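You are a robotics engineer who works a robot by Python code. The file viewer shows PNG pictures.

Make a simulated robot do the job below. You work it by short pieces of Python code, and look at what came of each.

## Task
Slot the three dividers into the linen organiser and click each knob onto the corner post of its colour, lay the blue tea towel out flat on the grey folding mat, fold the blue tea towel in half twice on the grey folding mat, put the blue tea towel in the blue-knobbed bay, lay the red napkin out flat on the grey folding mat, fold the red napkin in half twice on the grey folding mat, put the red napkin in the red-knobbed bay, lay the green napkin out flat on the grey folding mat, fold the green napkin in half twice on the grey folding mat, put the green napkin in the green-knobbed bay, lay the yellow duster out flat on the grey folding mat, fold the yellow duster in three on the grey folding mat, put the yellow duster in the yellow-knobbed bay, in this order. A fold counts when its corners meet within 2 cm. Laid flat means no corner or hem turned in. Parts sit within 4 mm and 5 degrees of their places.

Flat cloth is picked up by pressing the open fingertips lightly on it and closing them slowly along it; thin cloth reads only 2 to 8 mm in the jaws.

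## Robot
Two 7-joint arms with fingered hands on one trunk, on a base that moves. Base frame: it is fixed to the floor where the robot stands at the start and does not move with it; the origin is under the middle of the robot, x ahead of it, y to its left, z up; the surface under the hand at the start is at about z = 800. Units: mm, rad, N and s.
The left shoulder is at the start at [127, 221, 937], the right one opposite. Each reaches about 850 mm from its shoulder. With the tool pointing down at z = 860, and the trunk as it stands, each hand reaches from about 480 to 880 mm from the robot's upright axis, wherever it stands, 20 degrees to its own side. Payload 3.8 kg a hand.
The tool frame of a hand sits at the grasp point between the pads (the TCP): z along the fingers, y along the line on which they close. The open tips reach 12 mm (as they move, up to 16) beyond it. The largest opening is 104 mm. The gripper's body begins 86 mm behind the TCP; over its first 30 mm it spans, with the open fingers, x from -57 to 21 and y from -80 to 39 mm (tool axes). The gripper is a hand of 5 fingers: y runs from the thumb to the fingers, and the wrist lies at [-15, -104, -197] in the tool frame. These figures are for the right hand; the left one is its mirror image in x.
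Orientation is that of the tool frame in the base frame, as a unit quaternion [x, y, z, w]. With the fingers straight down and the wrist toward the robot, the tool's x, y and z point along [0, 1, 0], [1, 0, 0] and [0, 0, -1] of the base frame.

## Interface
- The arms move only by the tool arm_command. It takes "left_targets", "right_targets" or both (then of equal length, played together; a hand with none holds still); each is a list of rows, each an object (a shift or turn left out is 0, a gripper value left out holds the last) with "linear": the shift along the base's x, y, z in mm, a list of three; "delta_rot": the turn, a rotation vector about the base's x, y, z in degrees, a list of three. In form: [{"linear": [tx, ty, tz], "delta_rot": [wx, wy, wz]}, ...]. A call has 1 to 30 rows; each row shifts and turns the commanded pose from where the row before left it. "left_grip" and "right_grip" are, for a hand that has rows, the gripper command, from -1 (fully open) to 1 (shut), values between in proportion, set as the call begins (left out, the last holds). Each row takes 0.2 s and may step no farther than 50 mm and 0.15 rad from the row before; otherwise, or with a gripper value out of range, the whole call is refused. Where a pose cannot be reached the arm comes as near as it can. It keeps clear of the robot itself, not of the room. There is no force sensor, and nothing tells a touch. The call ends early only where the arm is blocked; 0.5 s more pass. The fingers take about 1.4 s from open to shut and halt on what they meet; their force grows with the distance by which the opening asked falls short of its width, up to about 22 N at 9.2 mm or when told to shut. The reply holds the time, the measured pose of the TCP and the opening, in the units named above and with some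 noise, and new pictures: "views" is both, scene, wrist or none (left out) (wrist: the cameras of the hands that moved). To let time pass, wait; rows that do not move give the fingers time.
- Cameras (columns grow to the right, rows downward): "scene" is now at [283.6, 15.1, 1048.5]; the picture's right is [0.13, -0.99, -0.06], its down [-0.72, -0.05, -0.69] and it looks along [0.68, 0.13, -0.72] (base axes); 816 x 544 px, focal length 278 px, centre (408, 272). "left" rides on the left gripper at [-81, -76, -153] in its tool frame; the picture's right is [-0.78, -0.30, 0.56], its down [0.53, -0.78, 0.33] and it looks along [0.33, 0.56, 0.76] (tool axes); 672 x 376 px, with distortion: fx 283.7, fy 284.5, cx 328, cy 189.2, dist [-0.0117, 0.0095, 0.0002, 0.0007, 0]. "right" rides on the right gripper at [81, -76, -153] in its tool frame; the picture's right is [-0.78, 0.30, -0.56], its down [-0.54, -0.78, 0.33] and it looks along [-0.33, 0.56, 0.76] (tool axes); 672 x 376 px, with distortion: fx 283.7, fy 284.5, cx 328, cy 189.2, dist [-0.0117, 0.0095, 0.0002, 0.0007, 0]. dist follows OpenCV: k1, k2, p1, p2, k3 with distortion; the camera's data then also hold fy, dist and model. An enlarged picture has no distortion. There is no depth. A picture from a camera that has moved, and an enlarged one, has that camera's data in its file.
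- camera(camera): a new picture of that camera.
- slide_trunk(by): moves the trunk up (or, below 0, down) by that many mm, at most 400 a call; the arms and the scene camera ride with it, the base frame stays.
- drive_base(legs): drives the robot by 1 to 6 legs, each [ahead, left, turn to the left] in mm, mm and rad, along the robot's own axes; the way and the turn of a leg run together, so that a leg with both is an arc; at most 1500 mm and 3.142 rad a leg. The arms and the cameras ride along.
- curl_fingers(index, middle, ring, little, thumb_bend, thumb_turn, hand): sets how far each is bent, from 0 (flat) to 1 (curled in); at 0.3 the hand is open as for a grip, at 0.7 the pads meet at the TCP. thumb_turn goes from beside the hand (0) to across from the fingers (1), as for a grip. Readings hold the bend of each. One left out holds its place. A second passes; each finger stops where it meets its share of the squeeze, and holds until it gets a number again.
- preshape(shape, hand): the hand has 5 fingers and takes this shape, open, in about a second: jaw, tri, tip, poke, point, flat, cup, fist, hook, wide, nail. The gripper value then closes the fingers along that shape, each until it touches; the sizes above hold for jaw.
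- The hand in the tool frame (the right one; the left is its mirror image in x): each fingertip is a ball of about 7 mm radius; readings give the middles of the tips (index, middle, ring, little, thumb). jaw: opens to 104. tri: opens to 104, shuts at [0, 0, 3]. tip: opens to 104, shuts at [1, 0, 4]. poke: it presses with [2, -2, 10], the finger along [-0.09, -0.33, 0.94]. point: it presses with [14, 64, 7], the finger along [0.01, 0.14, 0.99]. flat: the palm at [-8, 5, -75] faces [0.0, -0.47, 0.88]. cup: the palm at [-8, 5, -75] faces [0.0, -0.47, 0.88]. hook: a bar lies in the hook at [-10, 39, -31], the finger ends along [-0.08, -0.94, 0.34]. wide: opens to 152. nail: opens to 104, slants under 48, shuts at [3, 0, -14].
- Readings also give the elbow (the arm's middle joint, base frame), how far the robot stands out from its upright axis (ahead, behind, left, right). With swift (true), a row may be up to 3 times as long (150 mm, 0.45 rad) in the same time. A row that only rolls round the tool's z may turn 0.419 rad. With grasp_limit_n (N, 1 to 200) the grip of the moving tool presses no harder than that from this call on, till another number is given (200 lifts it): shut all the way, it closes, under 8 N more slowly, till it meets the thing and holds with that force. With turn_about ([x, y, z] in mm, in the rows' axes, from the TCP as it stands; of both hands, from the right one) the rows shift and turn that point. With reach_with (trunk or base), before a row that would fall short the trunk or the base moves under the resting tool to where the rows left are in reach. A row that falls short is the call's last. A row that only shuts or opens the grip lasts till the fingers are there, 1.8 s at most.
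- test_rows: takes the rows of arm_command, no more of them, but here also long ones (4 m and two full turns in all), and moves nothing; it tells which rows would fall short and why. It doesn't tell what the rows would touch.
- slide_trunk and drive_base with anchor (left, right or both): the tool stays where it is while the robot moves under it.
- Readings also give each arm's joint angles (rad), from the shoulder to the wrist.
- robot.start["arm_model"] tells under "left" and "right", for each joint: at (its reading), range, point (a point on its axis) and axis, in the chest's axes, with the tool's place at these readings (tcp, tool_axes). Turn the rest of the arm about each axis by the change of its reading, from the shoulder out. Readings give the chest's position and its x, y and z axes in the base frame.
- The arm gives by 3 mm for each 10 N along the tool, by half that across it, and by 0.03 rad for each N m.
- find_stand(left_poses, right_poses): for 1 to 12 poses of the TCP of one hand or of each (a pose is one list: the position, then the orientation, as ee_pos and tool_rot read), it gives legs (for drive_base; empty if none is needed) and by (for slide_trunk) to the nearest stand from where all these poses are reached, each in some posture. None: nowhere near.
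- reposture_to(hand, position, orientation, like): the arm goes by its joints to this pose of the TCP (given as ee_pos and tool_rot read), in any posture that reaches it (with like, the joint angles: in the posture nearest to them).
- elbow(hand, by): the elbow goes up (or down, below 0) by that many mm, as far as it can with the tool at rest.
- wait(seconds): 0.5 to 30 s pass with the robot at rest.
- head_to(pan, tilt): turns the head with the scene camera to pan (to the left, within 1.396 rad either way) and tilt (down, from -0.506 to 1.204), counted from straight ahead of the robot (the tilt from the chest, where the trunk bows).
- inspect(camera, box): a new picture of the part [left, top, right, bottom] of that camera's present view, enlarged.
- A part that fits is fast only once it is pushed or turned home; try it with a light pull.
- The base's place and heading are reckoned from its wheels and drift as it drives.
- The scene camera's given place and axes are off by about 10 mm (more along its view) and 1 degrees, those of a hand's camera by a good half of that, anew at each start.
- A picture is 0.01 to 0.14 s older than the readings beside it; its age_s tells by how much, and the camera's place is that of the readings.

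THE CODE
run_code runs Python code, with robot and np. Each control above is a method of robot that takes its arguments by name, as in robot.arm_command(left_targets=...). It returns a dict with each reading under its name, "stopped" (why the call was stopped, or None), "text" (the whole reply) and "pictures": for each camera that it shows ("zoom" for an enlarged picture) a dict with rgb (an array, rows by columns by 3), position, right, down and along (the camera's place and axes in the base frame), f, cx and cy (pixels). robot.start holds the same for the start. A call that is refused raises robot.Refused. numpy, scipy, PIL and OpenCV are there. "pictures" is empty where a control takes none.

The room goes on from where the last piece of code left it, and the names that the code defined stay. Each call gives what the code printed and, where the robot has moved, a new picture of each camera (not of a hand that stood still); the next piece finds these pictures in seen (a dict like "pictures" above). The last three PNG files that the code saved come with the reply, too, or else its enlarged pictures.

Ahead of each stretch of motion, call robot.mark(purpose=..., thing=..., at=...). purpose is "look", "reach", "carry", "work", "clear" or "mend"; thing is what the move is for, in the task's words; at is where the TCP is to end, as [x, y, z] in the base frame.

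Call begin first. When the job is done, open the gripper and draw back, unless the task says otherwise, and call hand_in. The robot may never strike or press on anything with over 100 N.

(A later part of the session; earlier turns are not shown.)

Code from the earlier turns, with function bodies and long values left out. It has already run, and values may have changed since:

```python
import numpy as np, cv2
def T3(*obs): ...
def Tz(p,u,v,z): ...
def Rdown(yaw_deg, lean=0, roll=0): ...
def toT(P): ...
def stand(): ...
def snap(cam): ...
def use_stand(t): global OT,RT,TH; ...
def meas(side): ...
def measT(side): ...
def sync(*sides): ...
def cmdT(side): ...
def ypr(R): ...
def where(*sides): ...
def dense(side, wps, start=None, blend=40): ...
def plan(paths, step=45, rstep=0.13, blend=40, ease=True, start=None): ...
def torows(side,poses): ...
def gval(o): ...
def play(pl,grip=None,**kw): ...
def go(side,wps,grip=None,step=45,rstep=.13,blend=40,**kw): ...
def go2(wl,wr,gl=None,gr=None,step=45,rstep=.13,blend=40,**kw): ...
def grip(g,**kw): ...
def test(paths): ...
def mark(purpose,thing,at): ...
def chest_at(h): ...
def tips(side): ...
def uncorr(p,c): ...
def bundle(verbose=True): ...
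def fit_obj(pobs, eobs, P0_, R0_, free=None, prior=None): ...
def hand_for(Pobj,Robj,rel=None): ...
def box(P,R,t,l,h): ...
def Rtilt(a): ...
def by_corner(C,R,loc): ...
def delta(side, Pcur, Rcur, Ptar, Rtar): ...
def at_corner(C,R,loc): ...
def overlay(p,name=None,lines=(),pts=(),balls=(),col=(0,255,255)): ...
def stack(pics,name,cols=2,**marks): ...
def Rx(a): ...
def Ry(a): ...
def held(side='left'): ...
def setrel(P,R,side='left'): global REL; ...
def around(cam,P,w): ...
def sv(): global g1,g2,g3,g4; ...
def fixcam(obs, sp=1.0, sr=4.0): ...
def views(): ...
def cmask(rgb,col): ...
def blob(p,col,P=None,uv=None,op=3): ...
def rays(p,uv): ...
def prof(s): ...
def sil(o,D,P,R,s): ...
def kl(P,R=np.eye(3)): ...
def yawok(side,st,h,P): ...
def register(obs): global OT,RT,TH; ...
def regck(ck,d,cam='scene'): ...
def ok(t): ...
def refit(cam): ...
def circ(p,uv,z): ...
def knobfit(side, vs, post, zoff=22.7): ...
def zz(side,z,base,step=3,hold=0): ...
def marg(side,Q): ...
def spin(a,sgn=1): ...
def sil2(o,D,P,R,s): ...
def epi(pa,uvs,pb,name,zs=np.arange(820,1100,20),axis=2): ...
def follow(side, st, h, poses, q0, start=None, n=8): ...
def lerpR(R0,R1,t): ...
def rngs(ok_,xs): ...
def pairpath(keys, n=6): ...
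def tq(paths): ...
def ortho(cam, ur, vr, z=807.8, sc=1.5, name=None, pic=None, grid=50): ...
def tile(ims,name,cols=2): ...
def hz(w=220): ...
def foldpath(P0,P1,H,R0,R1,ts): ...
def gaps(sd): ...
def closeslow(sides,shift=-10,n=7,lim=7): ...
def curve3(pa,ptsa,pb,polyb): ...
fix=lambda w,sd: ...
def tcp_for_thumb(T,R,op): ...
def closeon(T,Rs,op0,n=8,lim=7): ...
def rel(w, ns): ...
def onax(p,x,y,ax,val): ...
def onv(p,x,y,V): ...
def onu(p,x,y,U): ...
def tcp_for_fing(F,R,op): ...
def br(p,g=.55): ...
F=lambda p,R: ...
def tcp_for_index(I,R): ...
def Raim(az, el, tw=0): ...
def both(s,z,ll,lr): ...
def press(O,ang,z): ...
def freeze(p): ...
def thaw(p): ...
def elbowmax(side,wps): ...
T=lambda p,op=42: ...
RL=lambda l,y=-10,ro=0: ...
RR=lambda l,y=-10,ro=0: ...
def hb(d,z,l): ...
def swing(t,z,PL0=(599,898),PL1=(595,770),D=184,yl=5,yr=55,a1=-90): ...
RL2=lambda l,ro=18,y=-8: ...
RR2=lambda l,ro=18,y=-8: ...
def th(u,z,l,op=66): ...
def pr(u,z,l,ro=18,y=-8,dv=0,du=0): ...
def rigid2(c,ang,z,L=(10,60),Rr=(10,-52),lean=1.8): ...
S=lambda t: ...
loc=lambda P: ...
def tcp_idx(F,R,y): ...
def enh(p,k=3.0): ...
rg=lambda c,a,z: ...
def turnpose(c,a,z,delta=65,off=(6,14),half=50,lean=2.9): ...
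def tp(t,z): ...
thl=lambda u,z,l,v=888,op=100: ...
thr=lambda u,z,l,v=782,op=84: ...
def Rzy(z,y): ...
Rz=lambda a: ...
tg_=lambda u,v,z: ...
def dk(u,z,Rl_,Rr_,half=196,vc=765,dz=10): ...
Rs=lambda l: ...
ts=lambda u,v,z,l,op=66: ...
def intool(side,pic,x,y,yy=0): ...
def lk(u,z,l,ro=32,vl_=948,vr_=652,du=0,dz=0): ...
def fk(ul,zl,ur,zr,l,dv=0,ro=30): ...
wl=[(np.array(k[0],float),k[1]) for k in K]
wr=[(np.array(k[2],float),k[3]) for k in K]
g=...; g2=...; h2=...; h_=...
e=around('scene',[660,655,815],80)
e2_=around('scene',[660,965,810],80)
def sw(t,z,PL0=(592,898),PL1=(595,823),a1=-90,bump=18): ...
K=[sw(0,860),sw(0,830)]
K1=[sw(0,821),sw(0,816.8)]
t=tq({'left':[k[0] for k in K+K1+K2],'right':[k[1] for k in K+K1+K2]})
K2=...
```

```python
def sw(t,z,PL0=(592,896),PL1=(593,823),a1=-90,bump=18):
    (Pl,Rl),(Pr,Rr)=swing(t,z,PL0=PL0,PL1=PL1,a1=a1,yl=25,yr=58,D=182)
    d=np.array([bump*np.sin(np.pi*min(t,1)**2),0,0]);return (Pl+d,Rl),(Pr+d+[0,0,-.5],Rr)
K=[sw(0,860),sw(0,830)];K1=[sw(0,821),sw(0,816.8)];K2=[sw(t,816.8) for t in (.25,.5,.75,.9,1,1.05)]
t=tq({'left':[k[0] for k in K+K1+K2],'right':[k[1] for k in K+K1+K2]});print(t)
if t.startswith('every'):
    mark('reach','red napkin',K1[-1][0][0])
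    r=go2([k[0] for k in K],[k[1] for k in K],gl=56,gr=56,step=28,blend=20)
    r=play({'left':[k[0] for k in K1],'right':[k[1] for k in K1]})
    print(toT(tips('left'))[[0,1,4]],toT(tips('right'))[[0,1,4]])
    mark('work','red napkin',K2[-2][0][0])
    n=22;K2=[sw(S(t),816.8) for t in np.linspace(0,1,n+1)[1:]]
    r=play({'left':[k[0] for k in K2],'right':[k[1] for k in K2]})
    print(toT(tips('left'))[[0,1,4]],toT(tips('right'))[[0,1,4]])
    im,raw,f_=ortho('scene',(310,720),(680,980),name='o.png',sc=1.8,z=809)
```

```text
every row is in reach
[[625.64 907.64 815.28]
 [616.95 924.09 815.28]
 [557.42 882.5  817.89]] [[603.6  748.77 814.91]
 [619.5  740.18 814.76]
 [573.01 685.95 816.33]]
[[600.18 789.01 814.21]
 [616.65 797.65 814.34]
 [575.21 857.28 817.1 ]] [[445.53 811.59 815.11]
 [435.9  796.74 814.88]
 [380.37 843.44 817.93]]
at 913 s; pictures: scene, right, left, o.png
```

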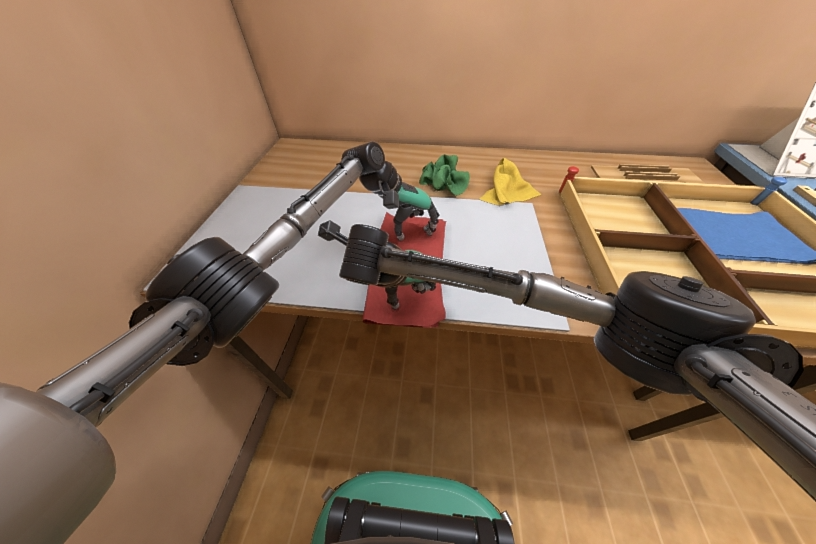

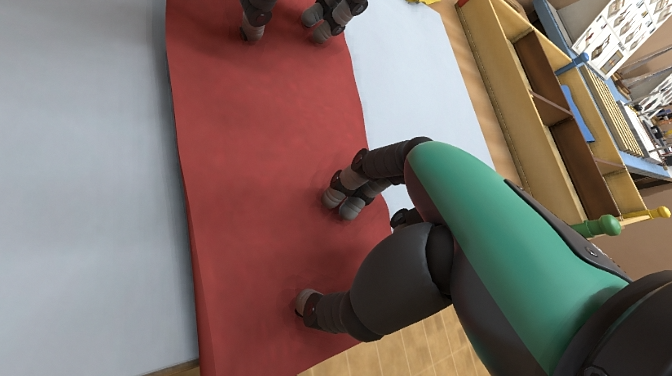

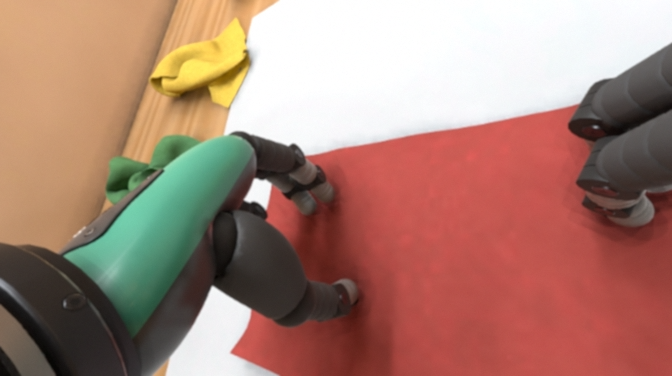

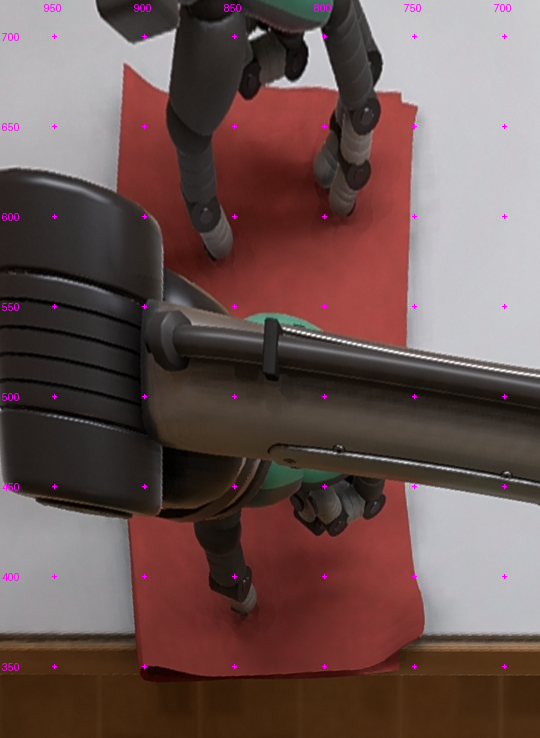

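```python
vl,vr=882,775;op=72
Pl,Rl=cmdT('left');Pr,Rr=cmdT('right')
r=play({'left':[(Pl+[0,0,8],Rl),(Pl+[0,0,22],Rl)],'right':[(Pr+[0,0,8],Rr),(Pr+[0,0,22],Rr)]})
K=[th(345,862,18,op),th(308,820,37,op),th(314,778,43,op)]
wl=[(np.array([520,915,880.]),Rdown(-35,5,-15)),(K[0][0][0]+[15,18,0],K[0][0][1])]+[k[0] for k in K[1:]]
wr=[(np.array([395,765,865.]),Rdown(-5,6,14)),K[0][1]]+[k[1] for k in K[1:]]
t=tq({'left':wl,'right':wr});print(t)
if t.startswith('every'):
    mark('reach','red napkin',K[-1][0][0])
    r=go2(wl,wr,gl=op,gr=op,step=34,blend=16)
    stack([br(around('left',[352,775,808],130),.7),br(around('right',[352,880,808],130),.7)],'h.png')
    im,raw,f_=ortho('scene',(310,720),(680,980),name='o.png',sc=1.8,z=809)
```

```text
every row is in reach
at 917 s; pictures: scene, right, left, h.png, o.png
```

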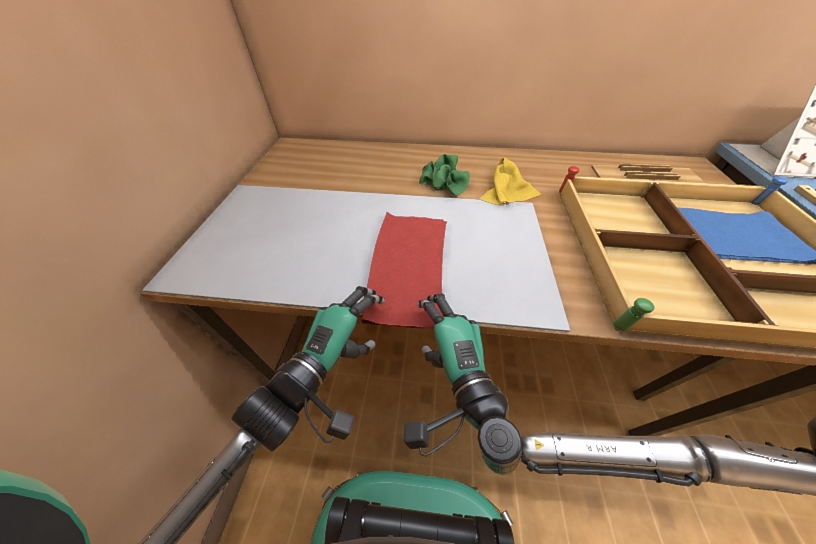

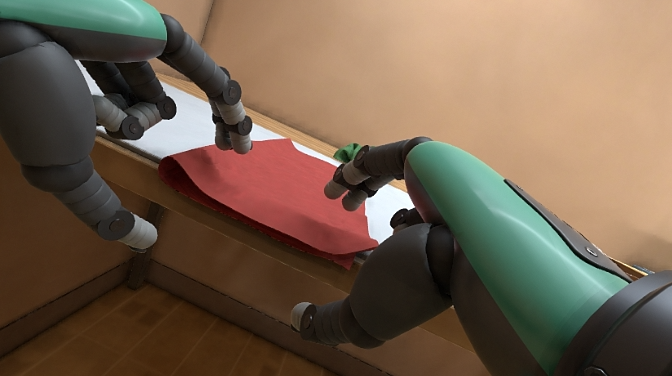

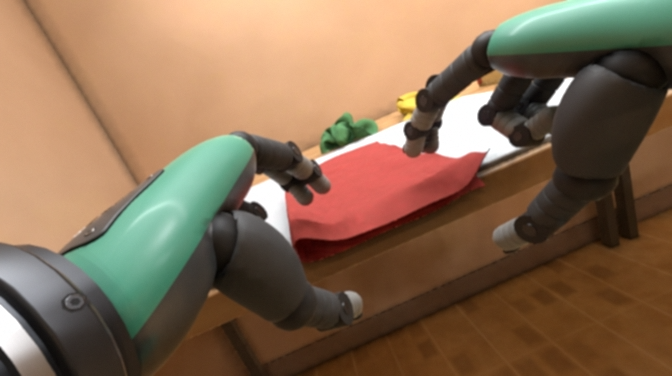

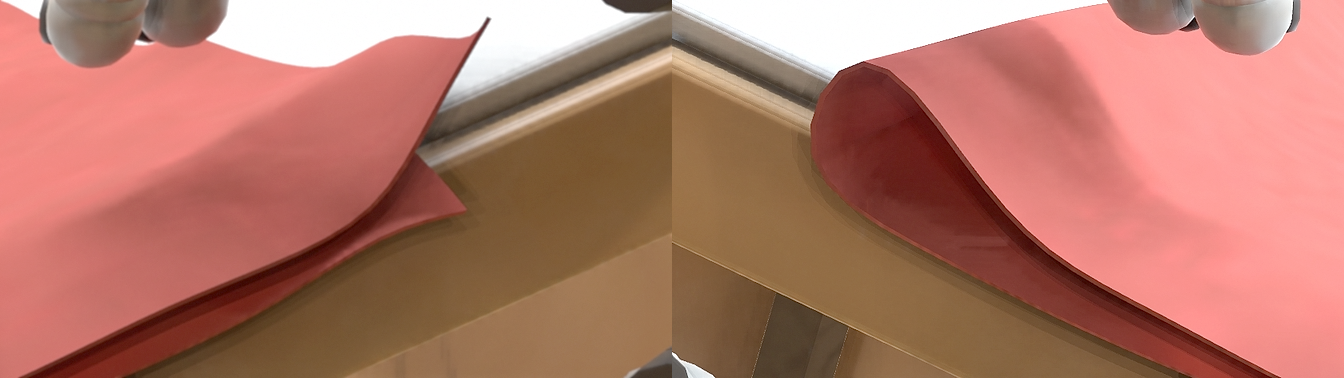

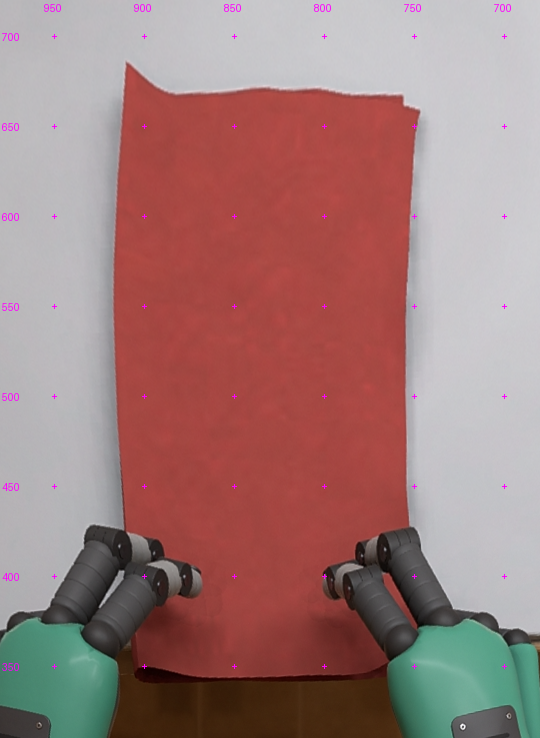

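```python
import inspect as _i
print(stand(), vl, vr)
```

```text
[-72.12 769.21   0.22] 882 775
at 917 s; pictures: none, as the robot has not moved
```

```python
stack(hz(260),'h.png',cols=2)
im,raw,f=ortho('scene',(320,760),(660,1000),z=810,sc=2,name='o.png')
print(measT('left'),measT('right'))
print(tq({'left':[th(351,778,42,72)[0],th(351.5,798,38,72)[0],th(353,812,33,72)[0],th(360,820,28,72)[0]],'right':[th(351,778,42,72)[1],th(351.5,798,38,72)[1],th(353,812,33,72)[1],th(360,820,28,72)[1]]}))
K=[pr(400,858,25),pr(455,910,18),pr(512,950,8),pr(548,936,2),pr(576,921,-1),pr(612,880,-4),pr(636,848,-6),pr(652,830,-6)]
print(tq({'left':[k[0] for k in K],'right':[k[1] for k in K]}))
```

```text
(array([342.04, 879.92, 811.4 ]), array([[ 0.3 ,  0.74,  0.6 ],
       [ 0.92, -0.06, -0.39],
       [-0.25,  0.67, -0.7 ]])) (array([343.03, 778.52, 809.4 ]), array([[-0.33,  0.73,  0.6 ],
       [ 0.91,  0.09,  0.4 ],
       [ 0.24,  0.68, -0.7 ]]))
every row is in reach
right hand would fall short: row 8 (row 8: the arm is stretched; short by 5.0 mm and 0.0 rad; the last pose is in reach with the trunk moved by -100.0 mm; with reach_with
at 917 s; pictures: scene, h.png, o.png
```

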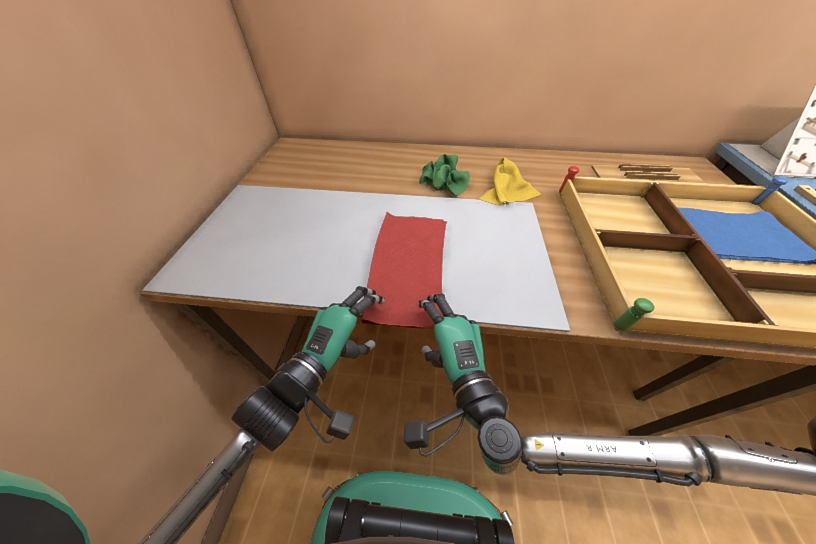

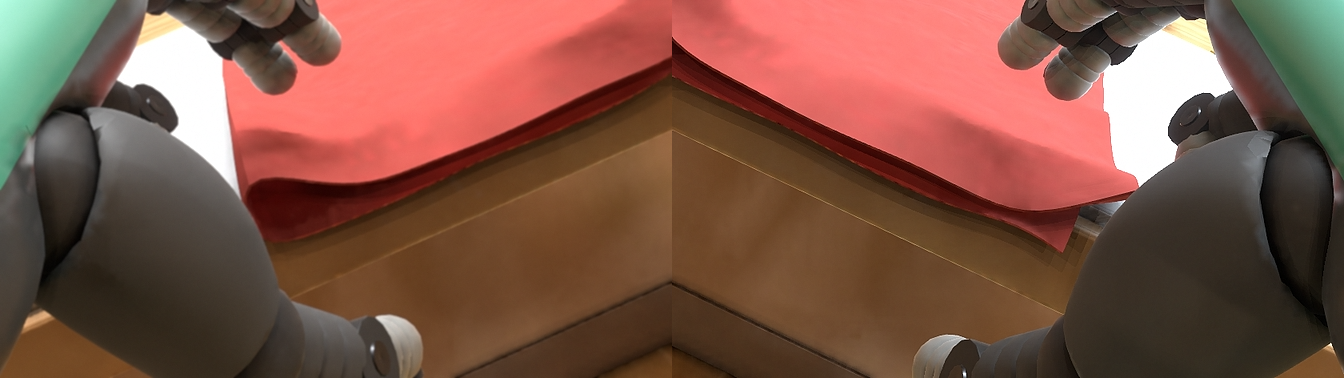

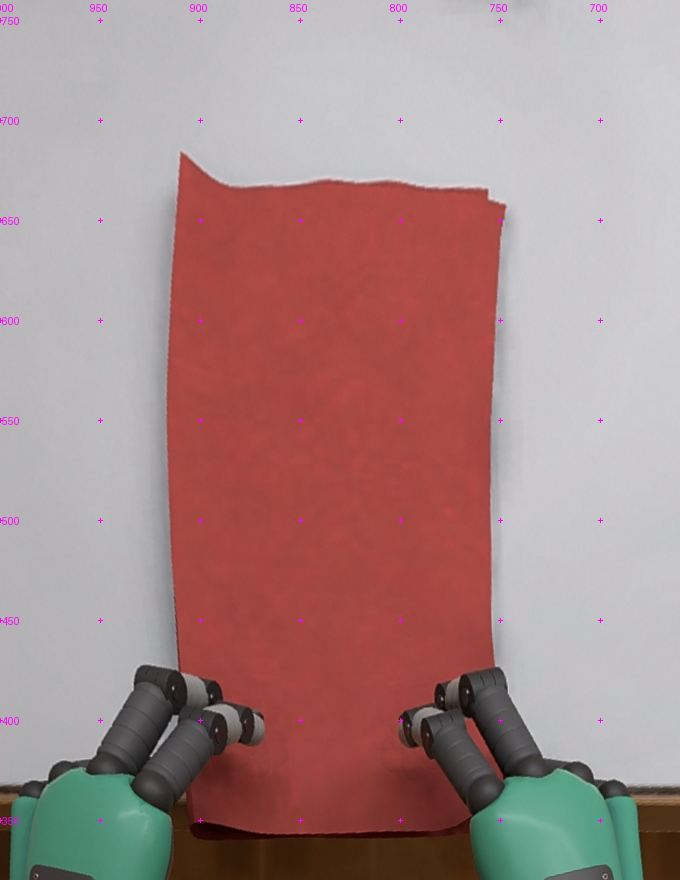

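```python
mark('reach','red napkin',[366,828,835])
K=[th(351,778,42,72),th(351.5,798,38,72),th(353,812,33,72),th(360,820,28,72)]
r=go2([k[0] for k in K],[k[1] for k in K],step=14,blend=6)
stack(hz(260),'h.png',cols=2)
print(np.round(toT(tips('left')),1),np.round(toT(tips('right')),1))
```

```text
[[432.1 866.8 861.7]
 [435.9 882.3 856.7]
 [370.8 922.8 878.7]
 [370.4 936.5 880.7]
 [356.  881.9 820.2]] [[435.4 794.9 862.9]
 [439.3 779.4 857.4]
 [375.6 736.1 880.6]
 [374.8 723.4 881.2]
 [359.8 777.4 821.5]]
at 919 s; pictures: scene, right, left, h.png
```

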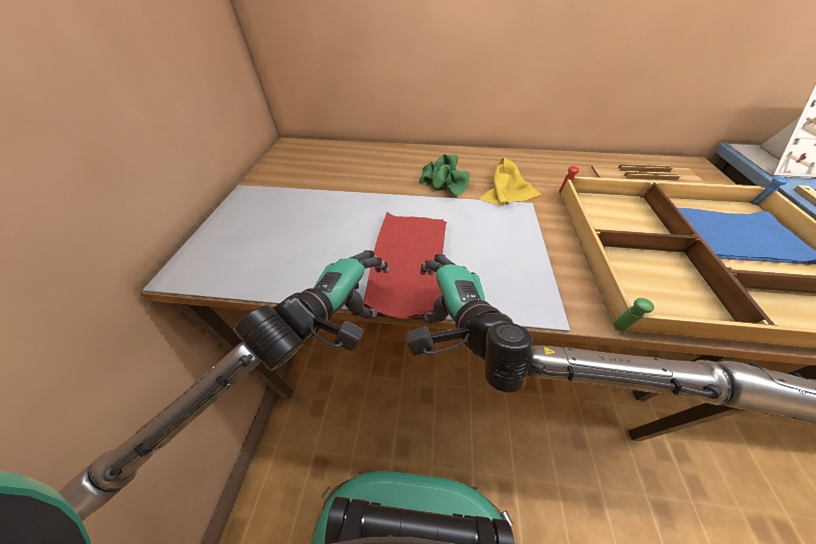

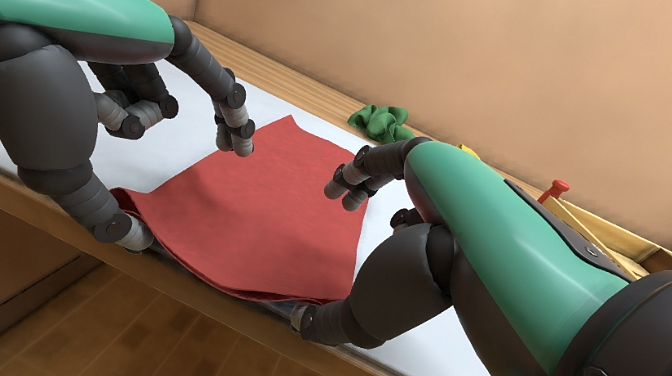

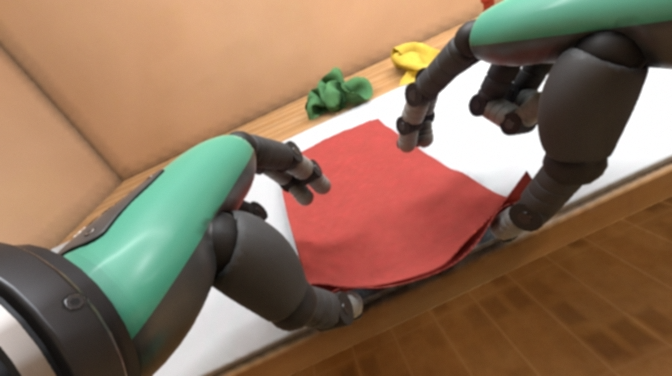

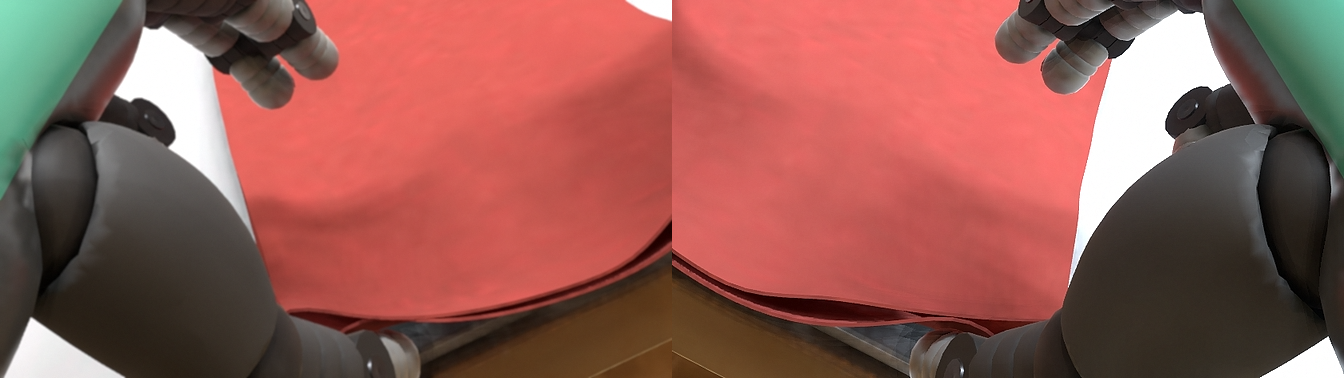

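```python
a=around('right',[358,882,825],130);b=around('left',[360,777,825],130);c=around('scene',[360,828,825],130)
stack([a,b,c],'h.png',cols=2)
```

```text
at 919 s; pictures: h.png
```

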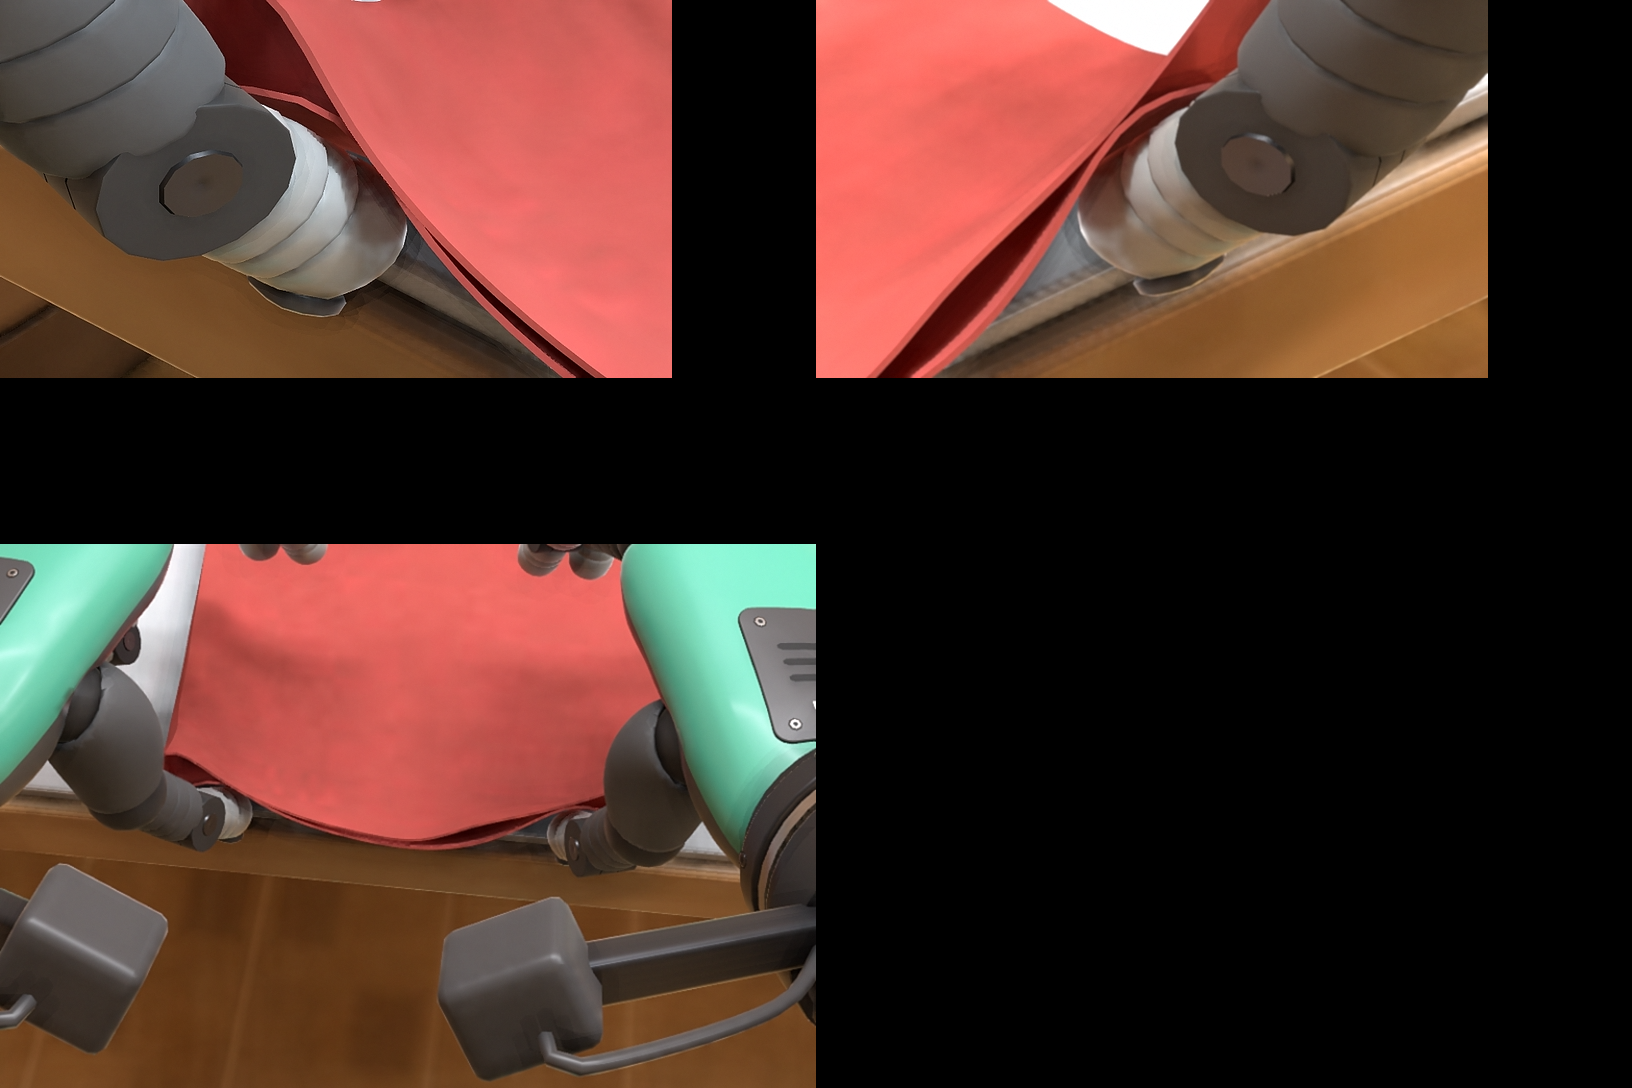

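```python
r=closeon({'left':[369,vl,822],'right':[366,vr,822]},{'left':RL2(27),'right':RR2(27)},72,n=8,lim=12)
r=play({sd:[cmdT(sd)]*3 for sd in ('left','right')},{'left':0,'right':0},grasp_limit_n=12)
print(gaps('left'),gaps('right'),measT('left')[0],measT('right')[0])
a=around('right',[370,882,828],130);b=around('left',[368,777,828],130)
stack([a,b]+hz(200),'h.png',cols=2)
```

```text
[16.7 17.6] [14.5 14.9] [374.15 884.37 828.2 ] [371.89 776.53 827.  ]
at 923 s; pictures: scene, right, left, h.png
```

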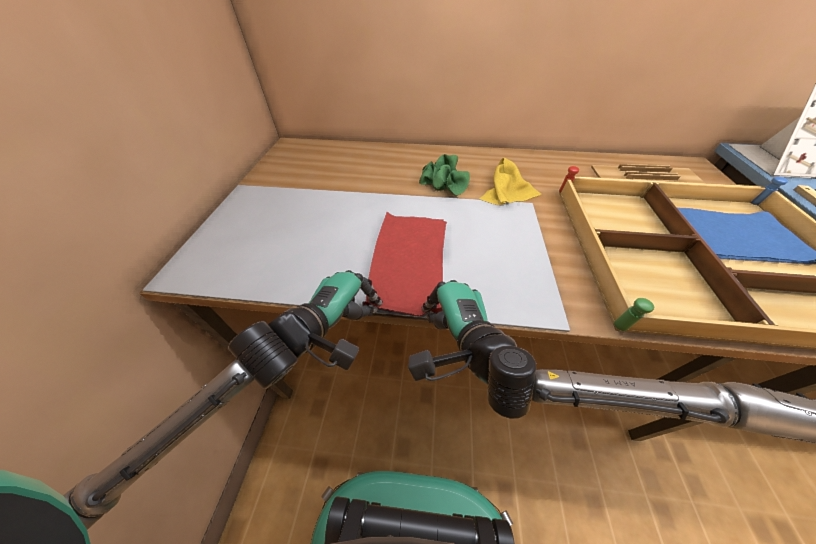

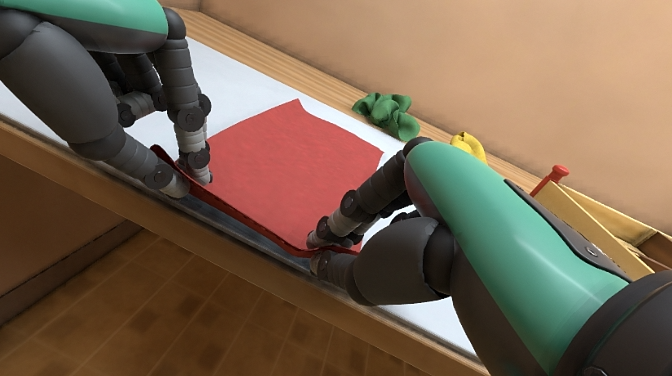

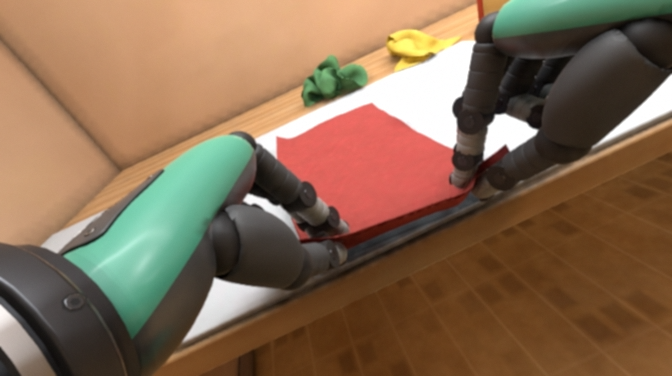

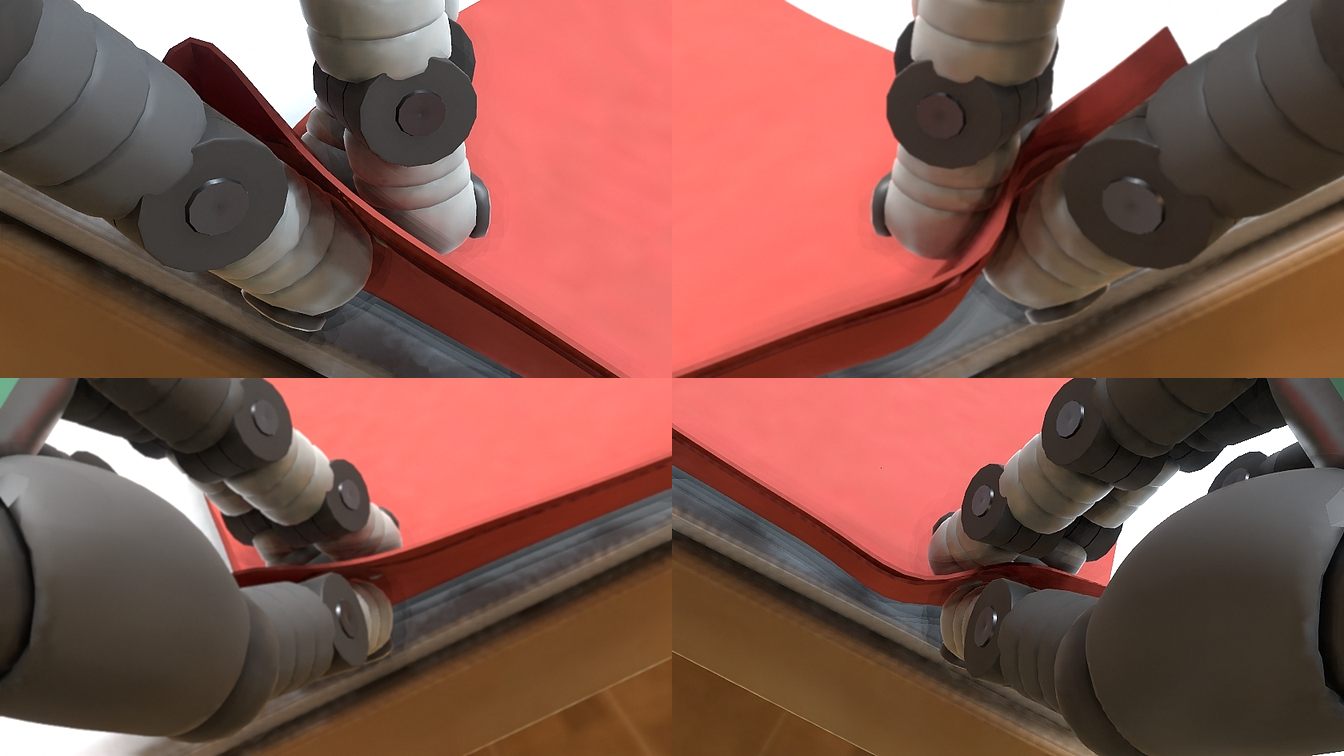

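```python
print(cmdT('left')[0],cmdT('right')[0])
vl,vr=cmdT('left')[0][1],cmdT('right')[0][1]
mark('work','red napkin',[647,830,830])
K=[pr(400,858,25),pr(455,910,18),pr(512,950,8),pr(548,936,2),pr(576,921,-1)]
r=go2([k[0] for k in K],[k[1] for k in K],step=22,blend=25)
print(gaps('left'),gaps('right'),measT('left')[0],measT('right')[0])
a=around('right',[590,884,915],170);b=around('left',[590,777,915],170)
stack([a,b]+hz(300),'h.png',cols=2)
im,raw,f=ortho('scene',(420,760),(660,1000),z=810,sc=2,name='o.png')
```

```text
[374.58 882.06 827.69] [371.58 774.94 827.69]
[13.  14.4] [13.8 14.4] [573.63 883.55 921.8 ] [574.87 776.57 919.8 ]
at 926 s; pictures: scene, right, left, h.png, o.png
```

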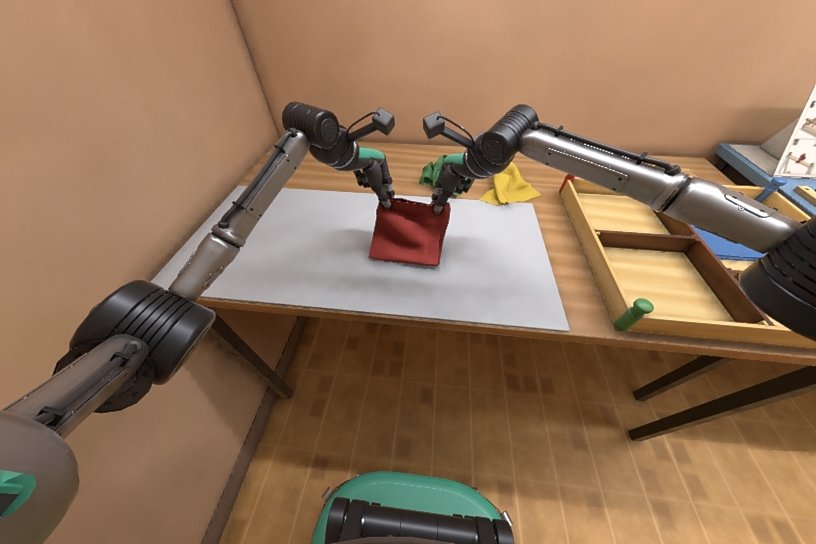

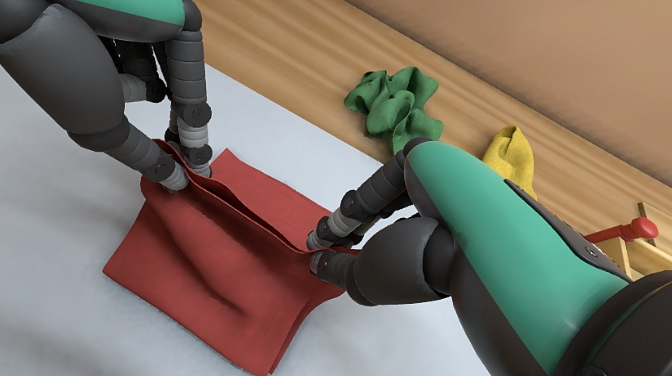

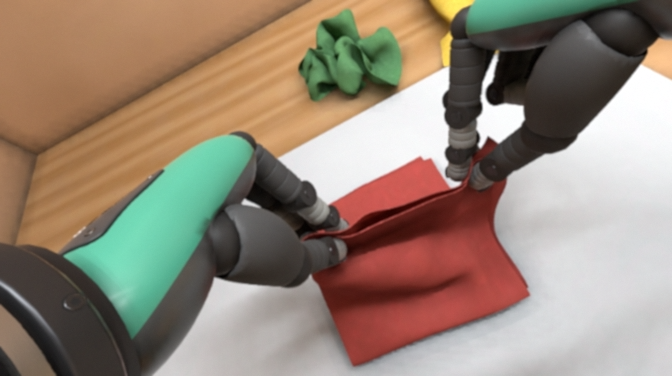

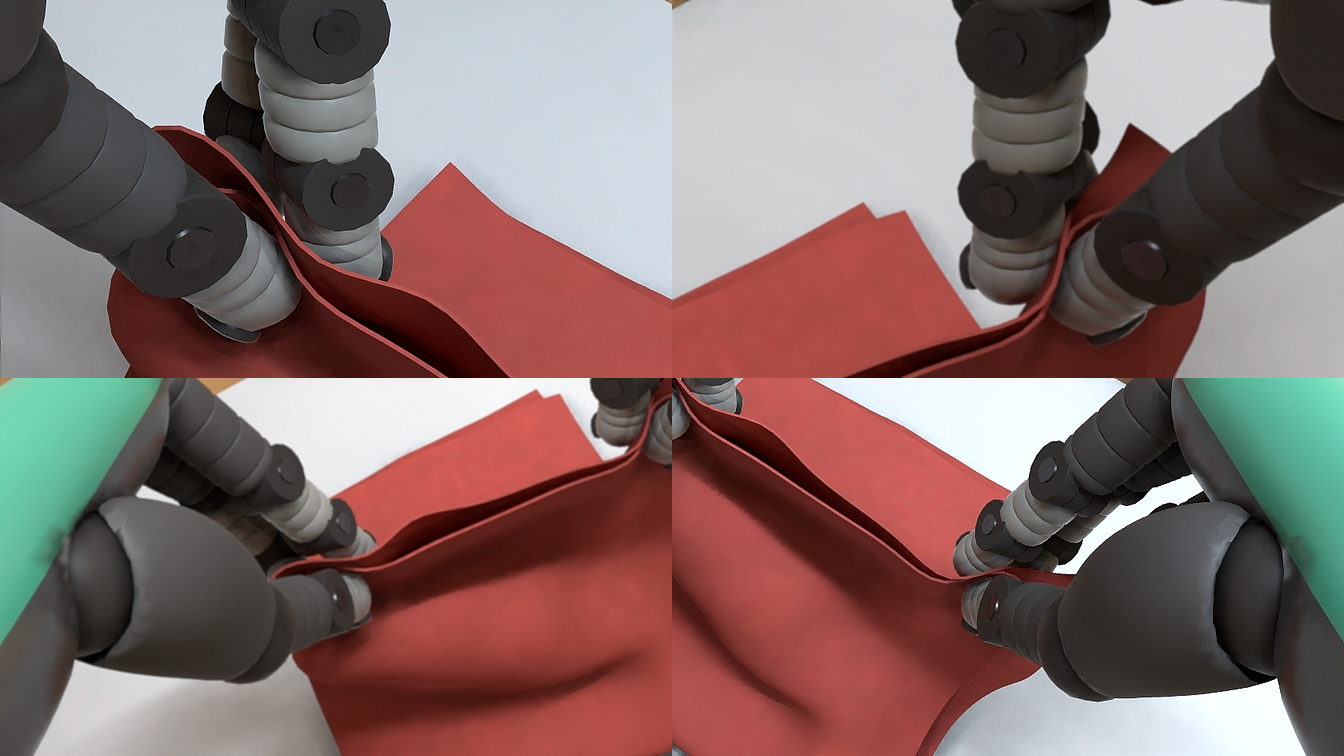

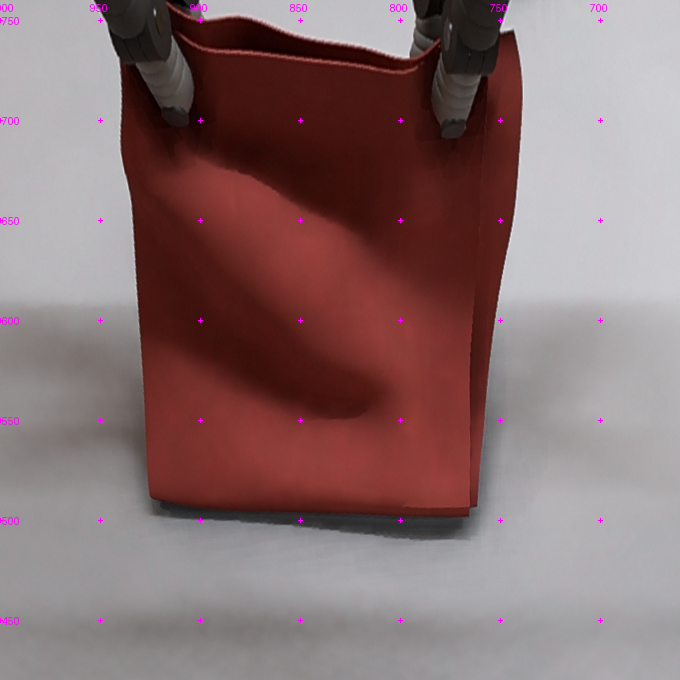

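```python
print('far lower',Tz(b,191,203,808),'far upper',Tz(b,233,211,810),'crease',Tz(a,450,163,815),Tz(a,450,163,822))
s=around('scene',[590,830,915],130)
stack([s,around('left',[576,765,930],90),around('right',[576,895,930],90),around('right',[576,765,925],130)],'h.png',cols=2)
print('dogear in tool', intool('right',b,458,123,0))
```

```text
far lower [662.65 762.36 808.  ] far upper [652.68 754.98 810.  ] crease [664.   914.91 815.  ] [659.93 911.97 822.  ]
dogear in tool [  0.5   0.  -24.8]
at 926 s; pictures: h.png
```

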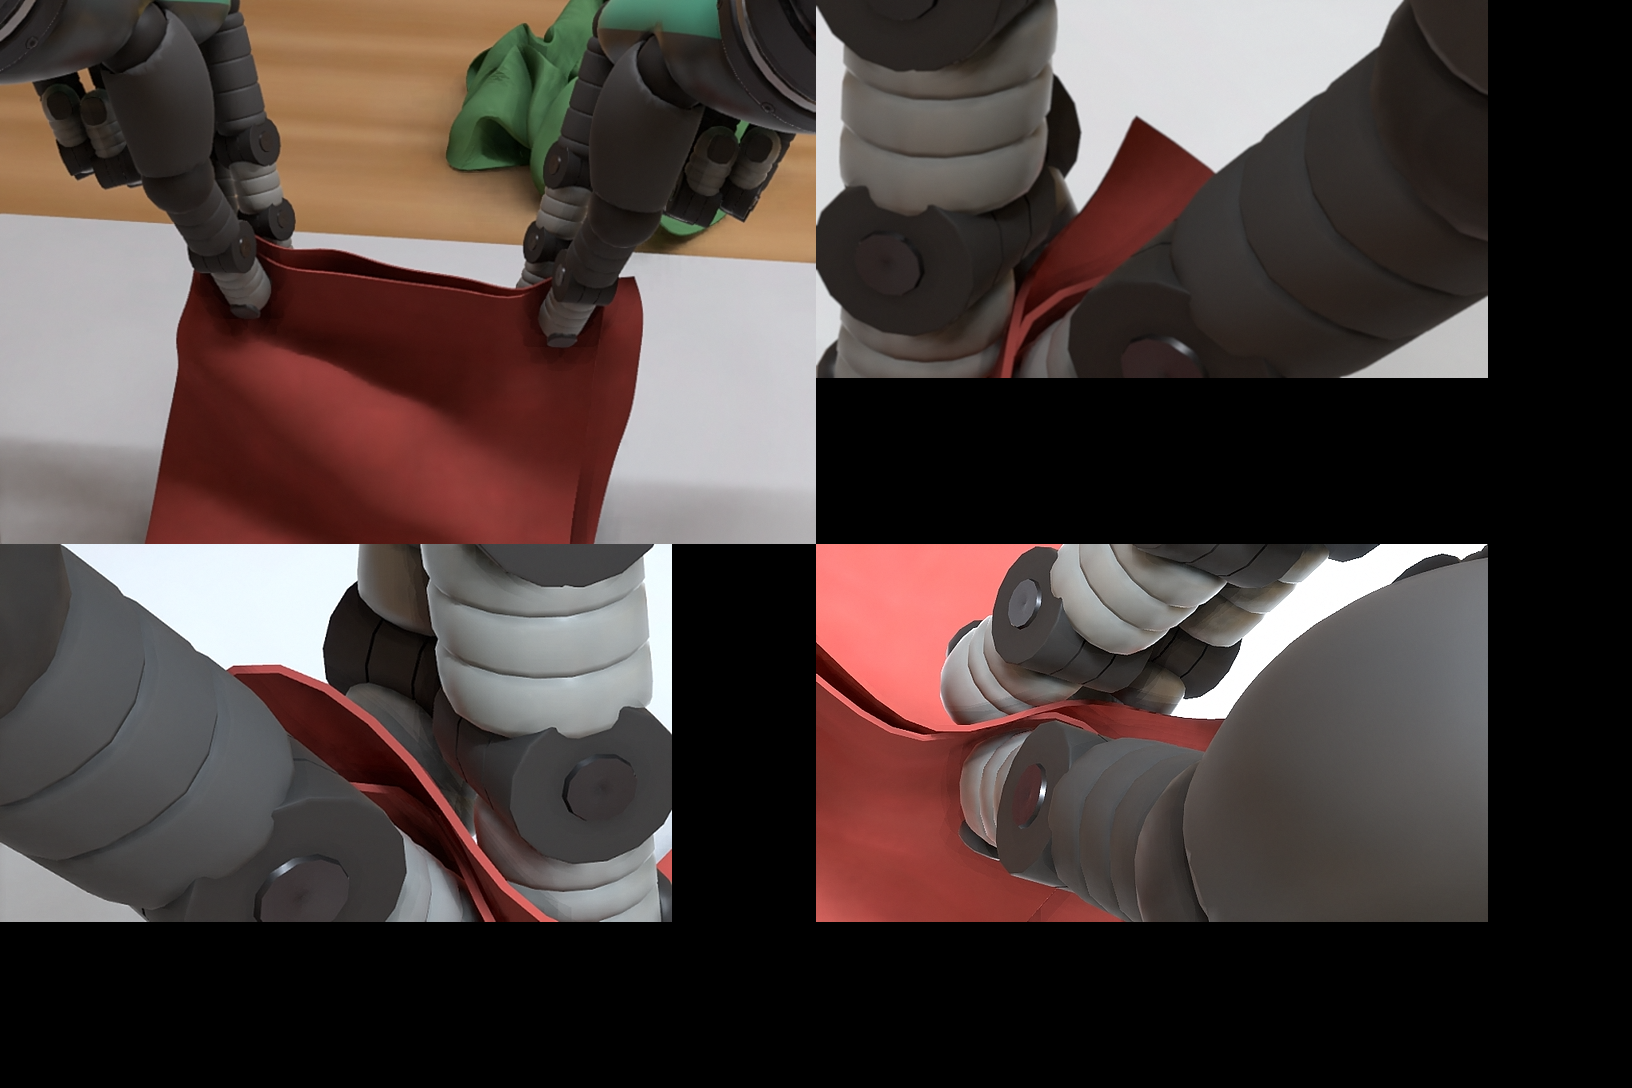

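```python
K=[pr(611,880,-4,dv=1),pr(633,850,-6,dv=2),pr(644,831.5,-6,dv=2)]
print(tq({'left':[k[0] for k in K],'right':[k[1] for k in K]}))
r=go2([k[0] for k in K],[k[1] for k in K],step=16,blend=15)
print(gaps('left'),gaps('right'),measT('left')[0],measT('right')[0])
a=around('right',[648,890,825],150);b=around('left',[648,770,825],150)
s=around('scene',[590,830,820],130)
stack([a,b,s,around('right',[648,770,825],200)],'h.png',cols=2)
```

```text
every row is in reach
[13.  14.4] [15.8 14.4] [641.51 886.35 832.5 ] [645.08 778.63 829.1 ]
at 928 s; pictures: scene, right, left, h.png
```

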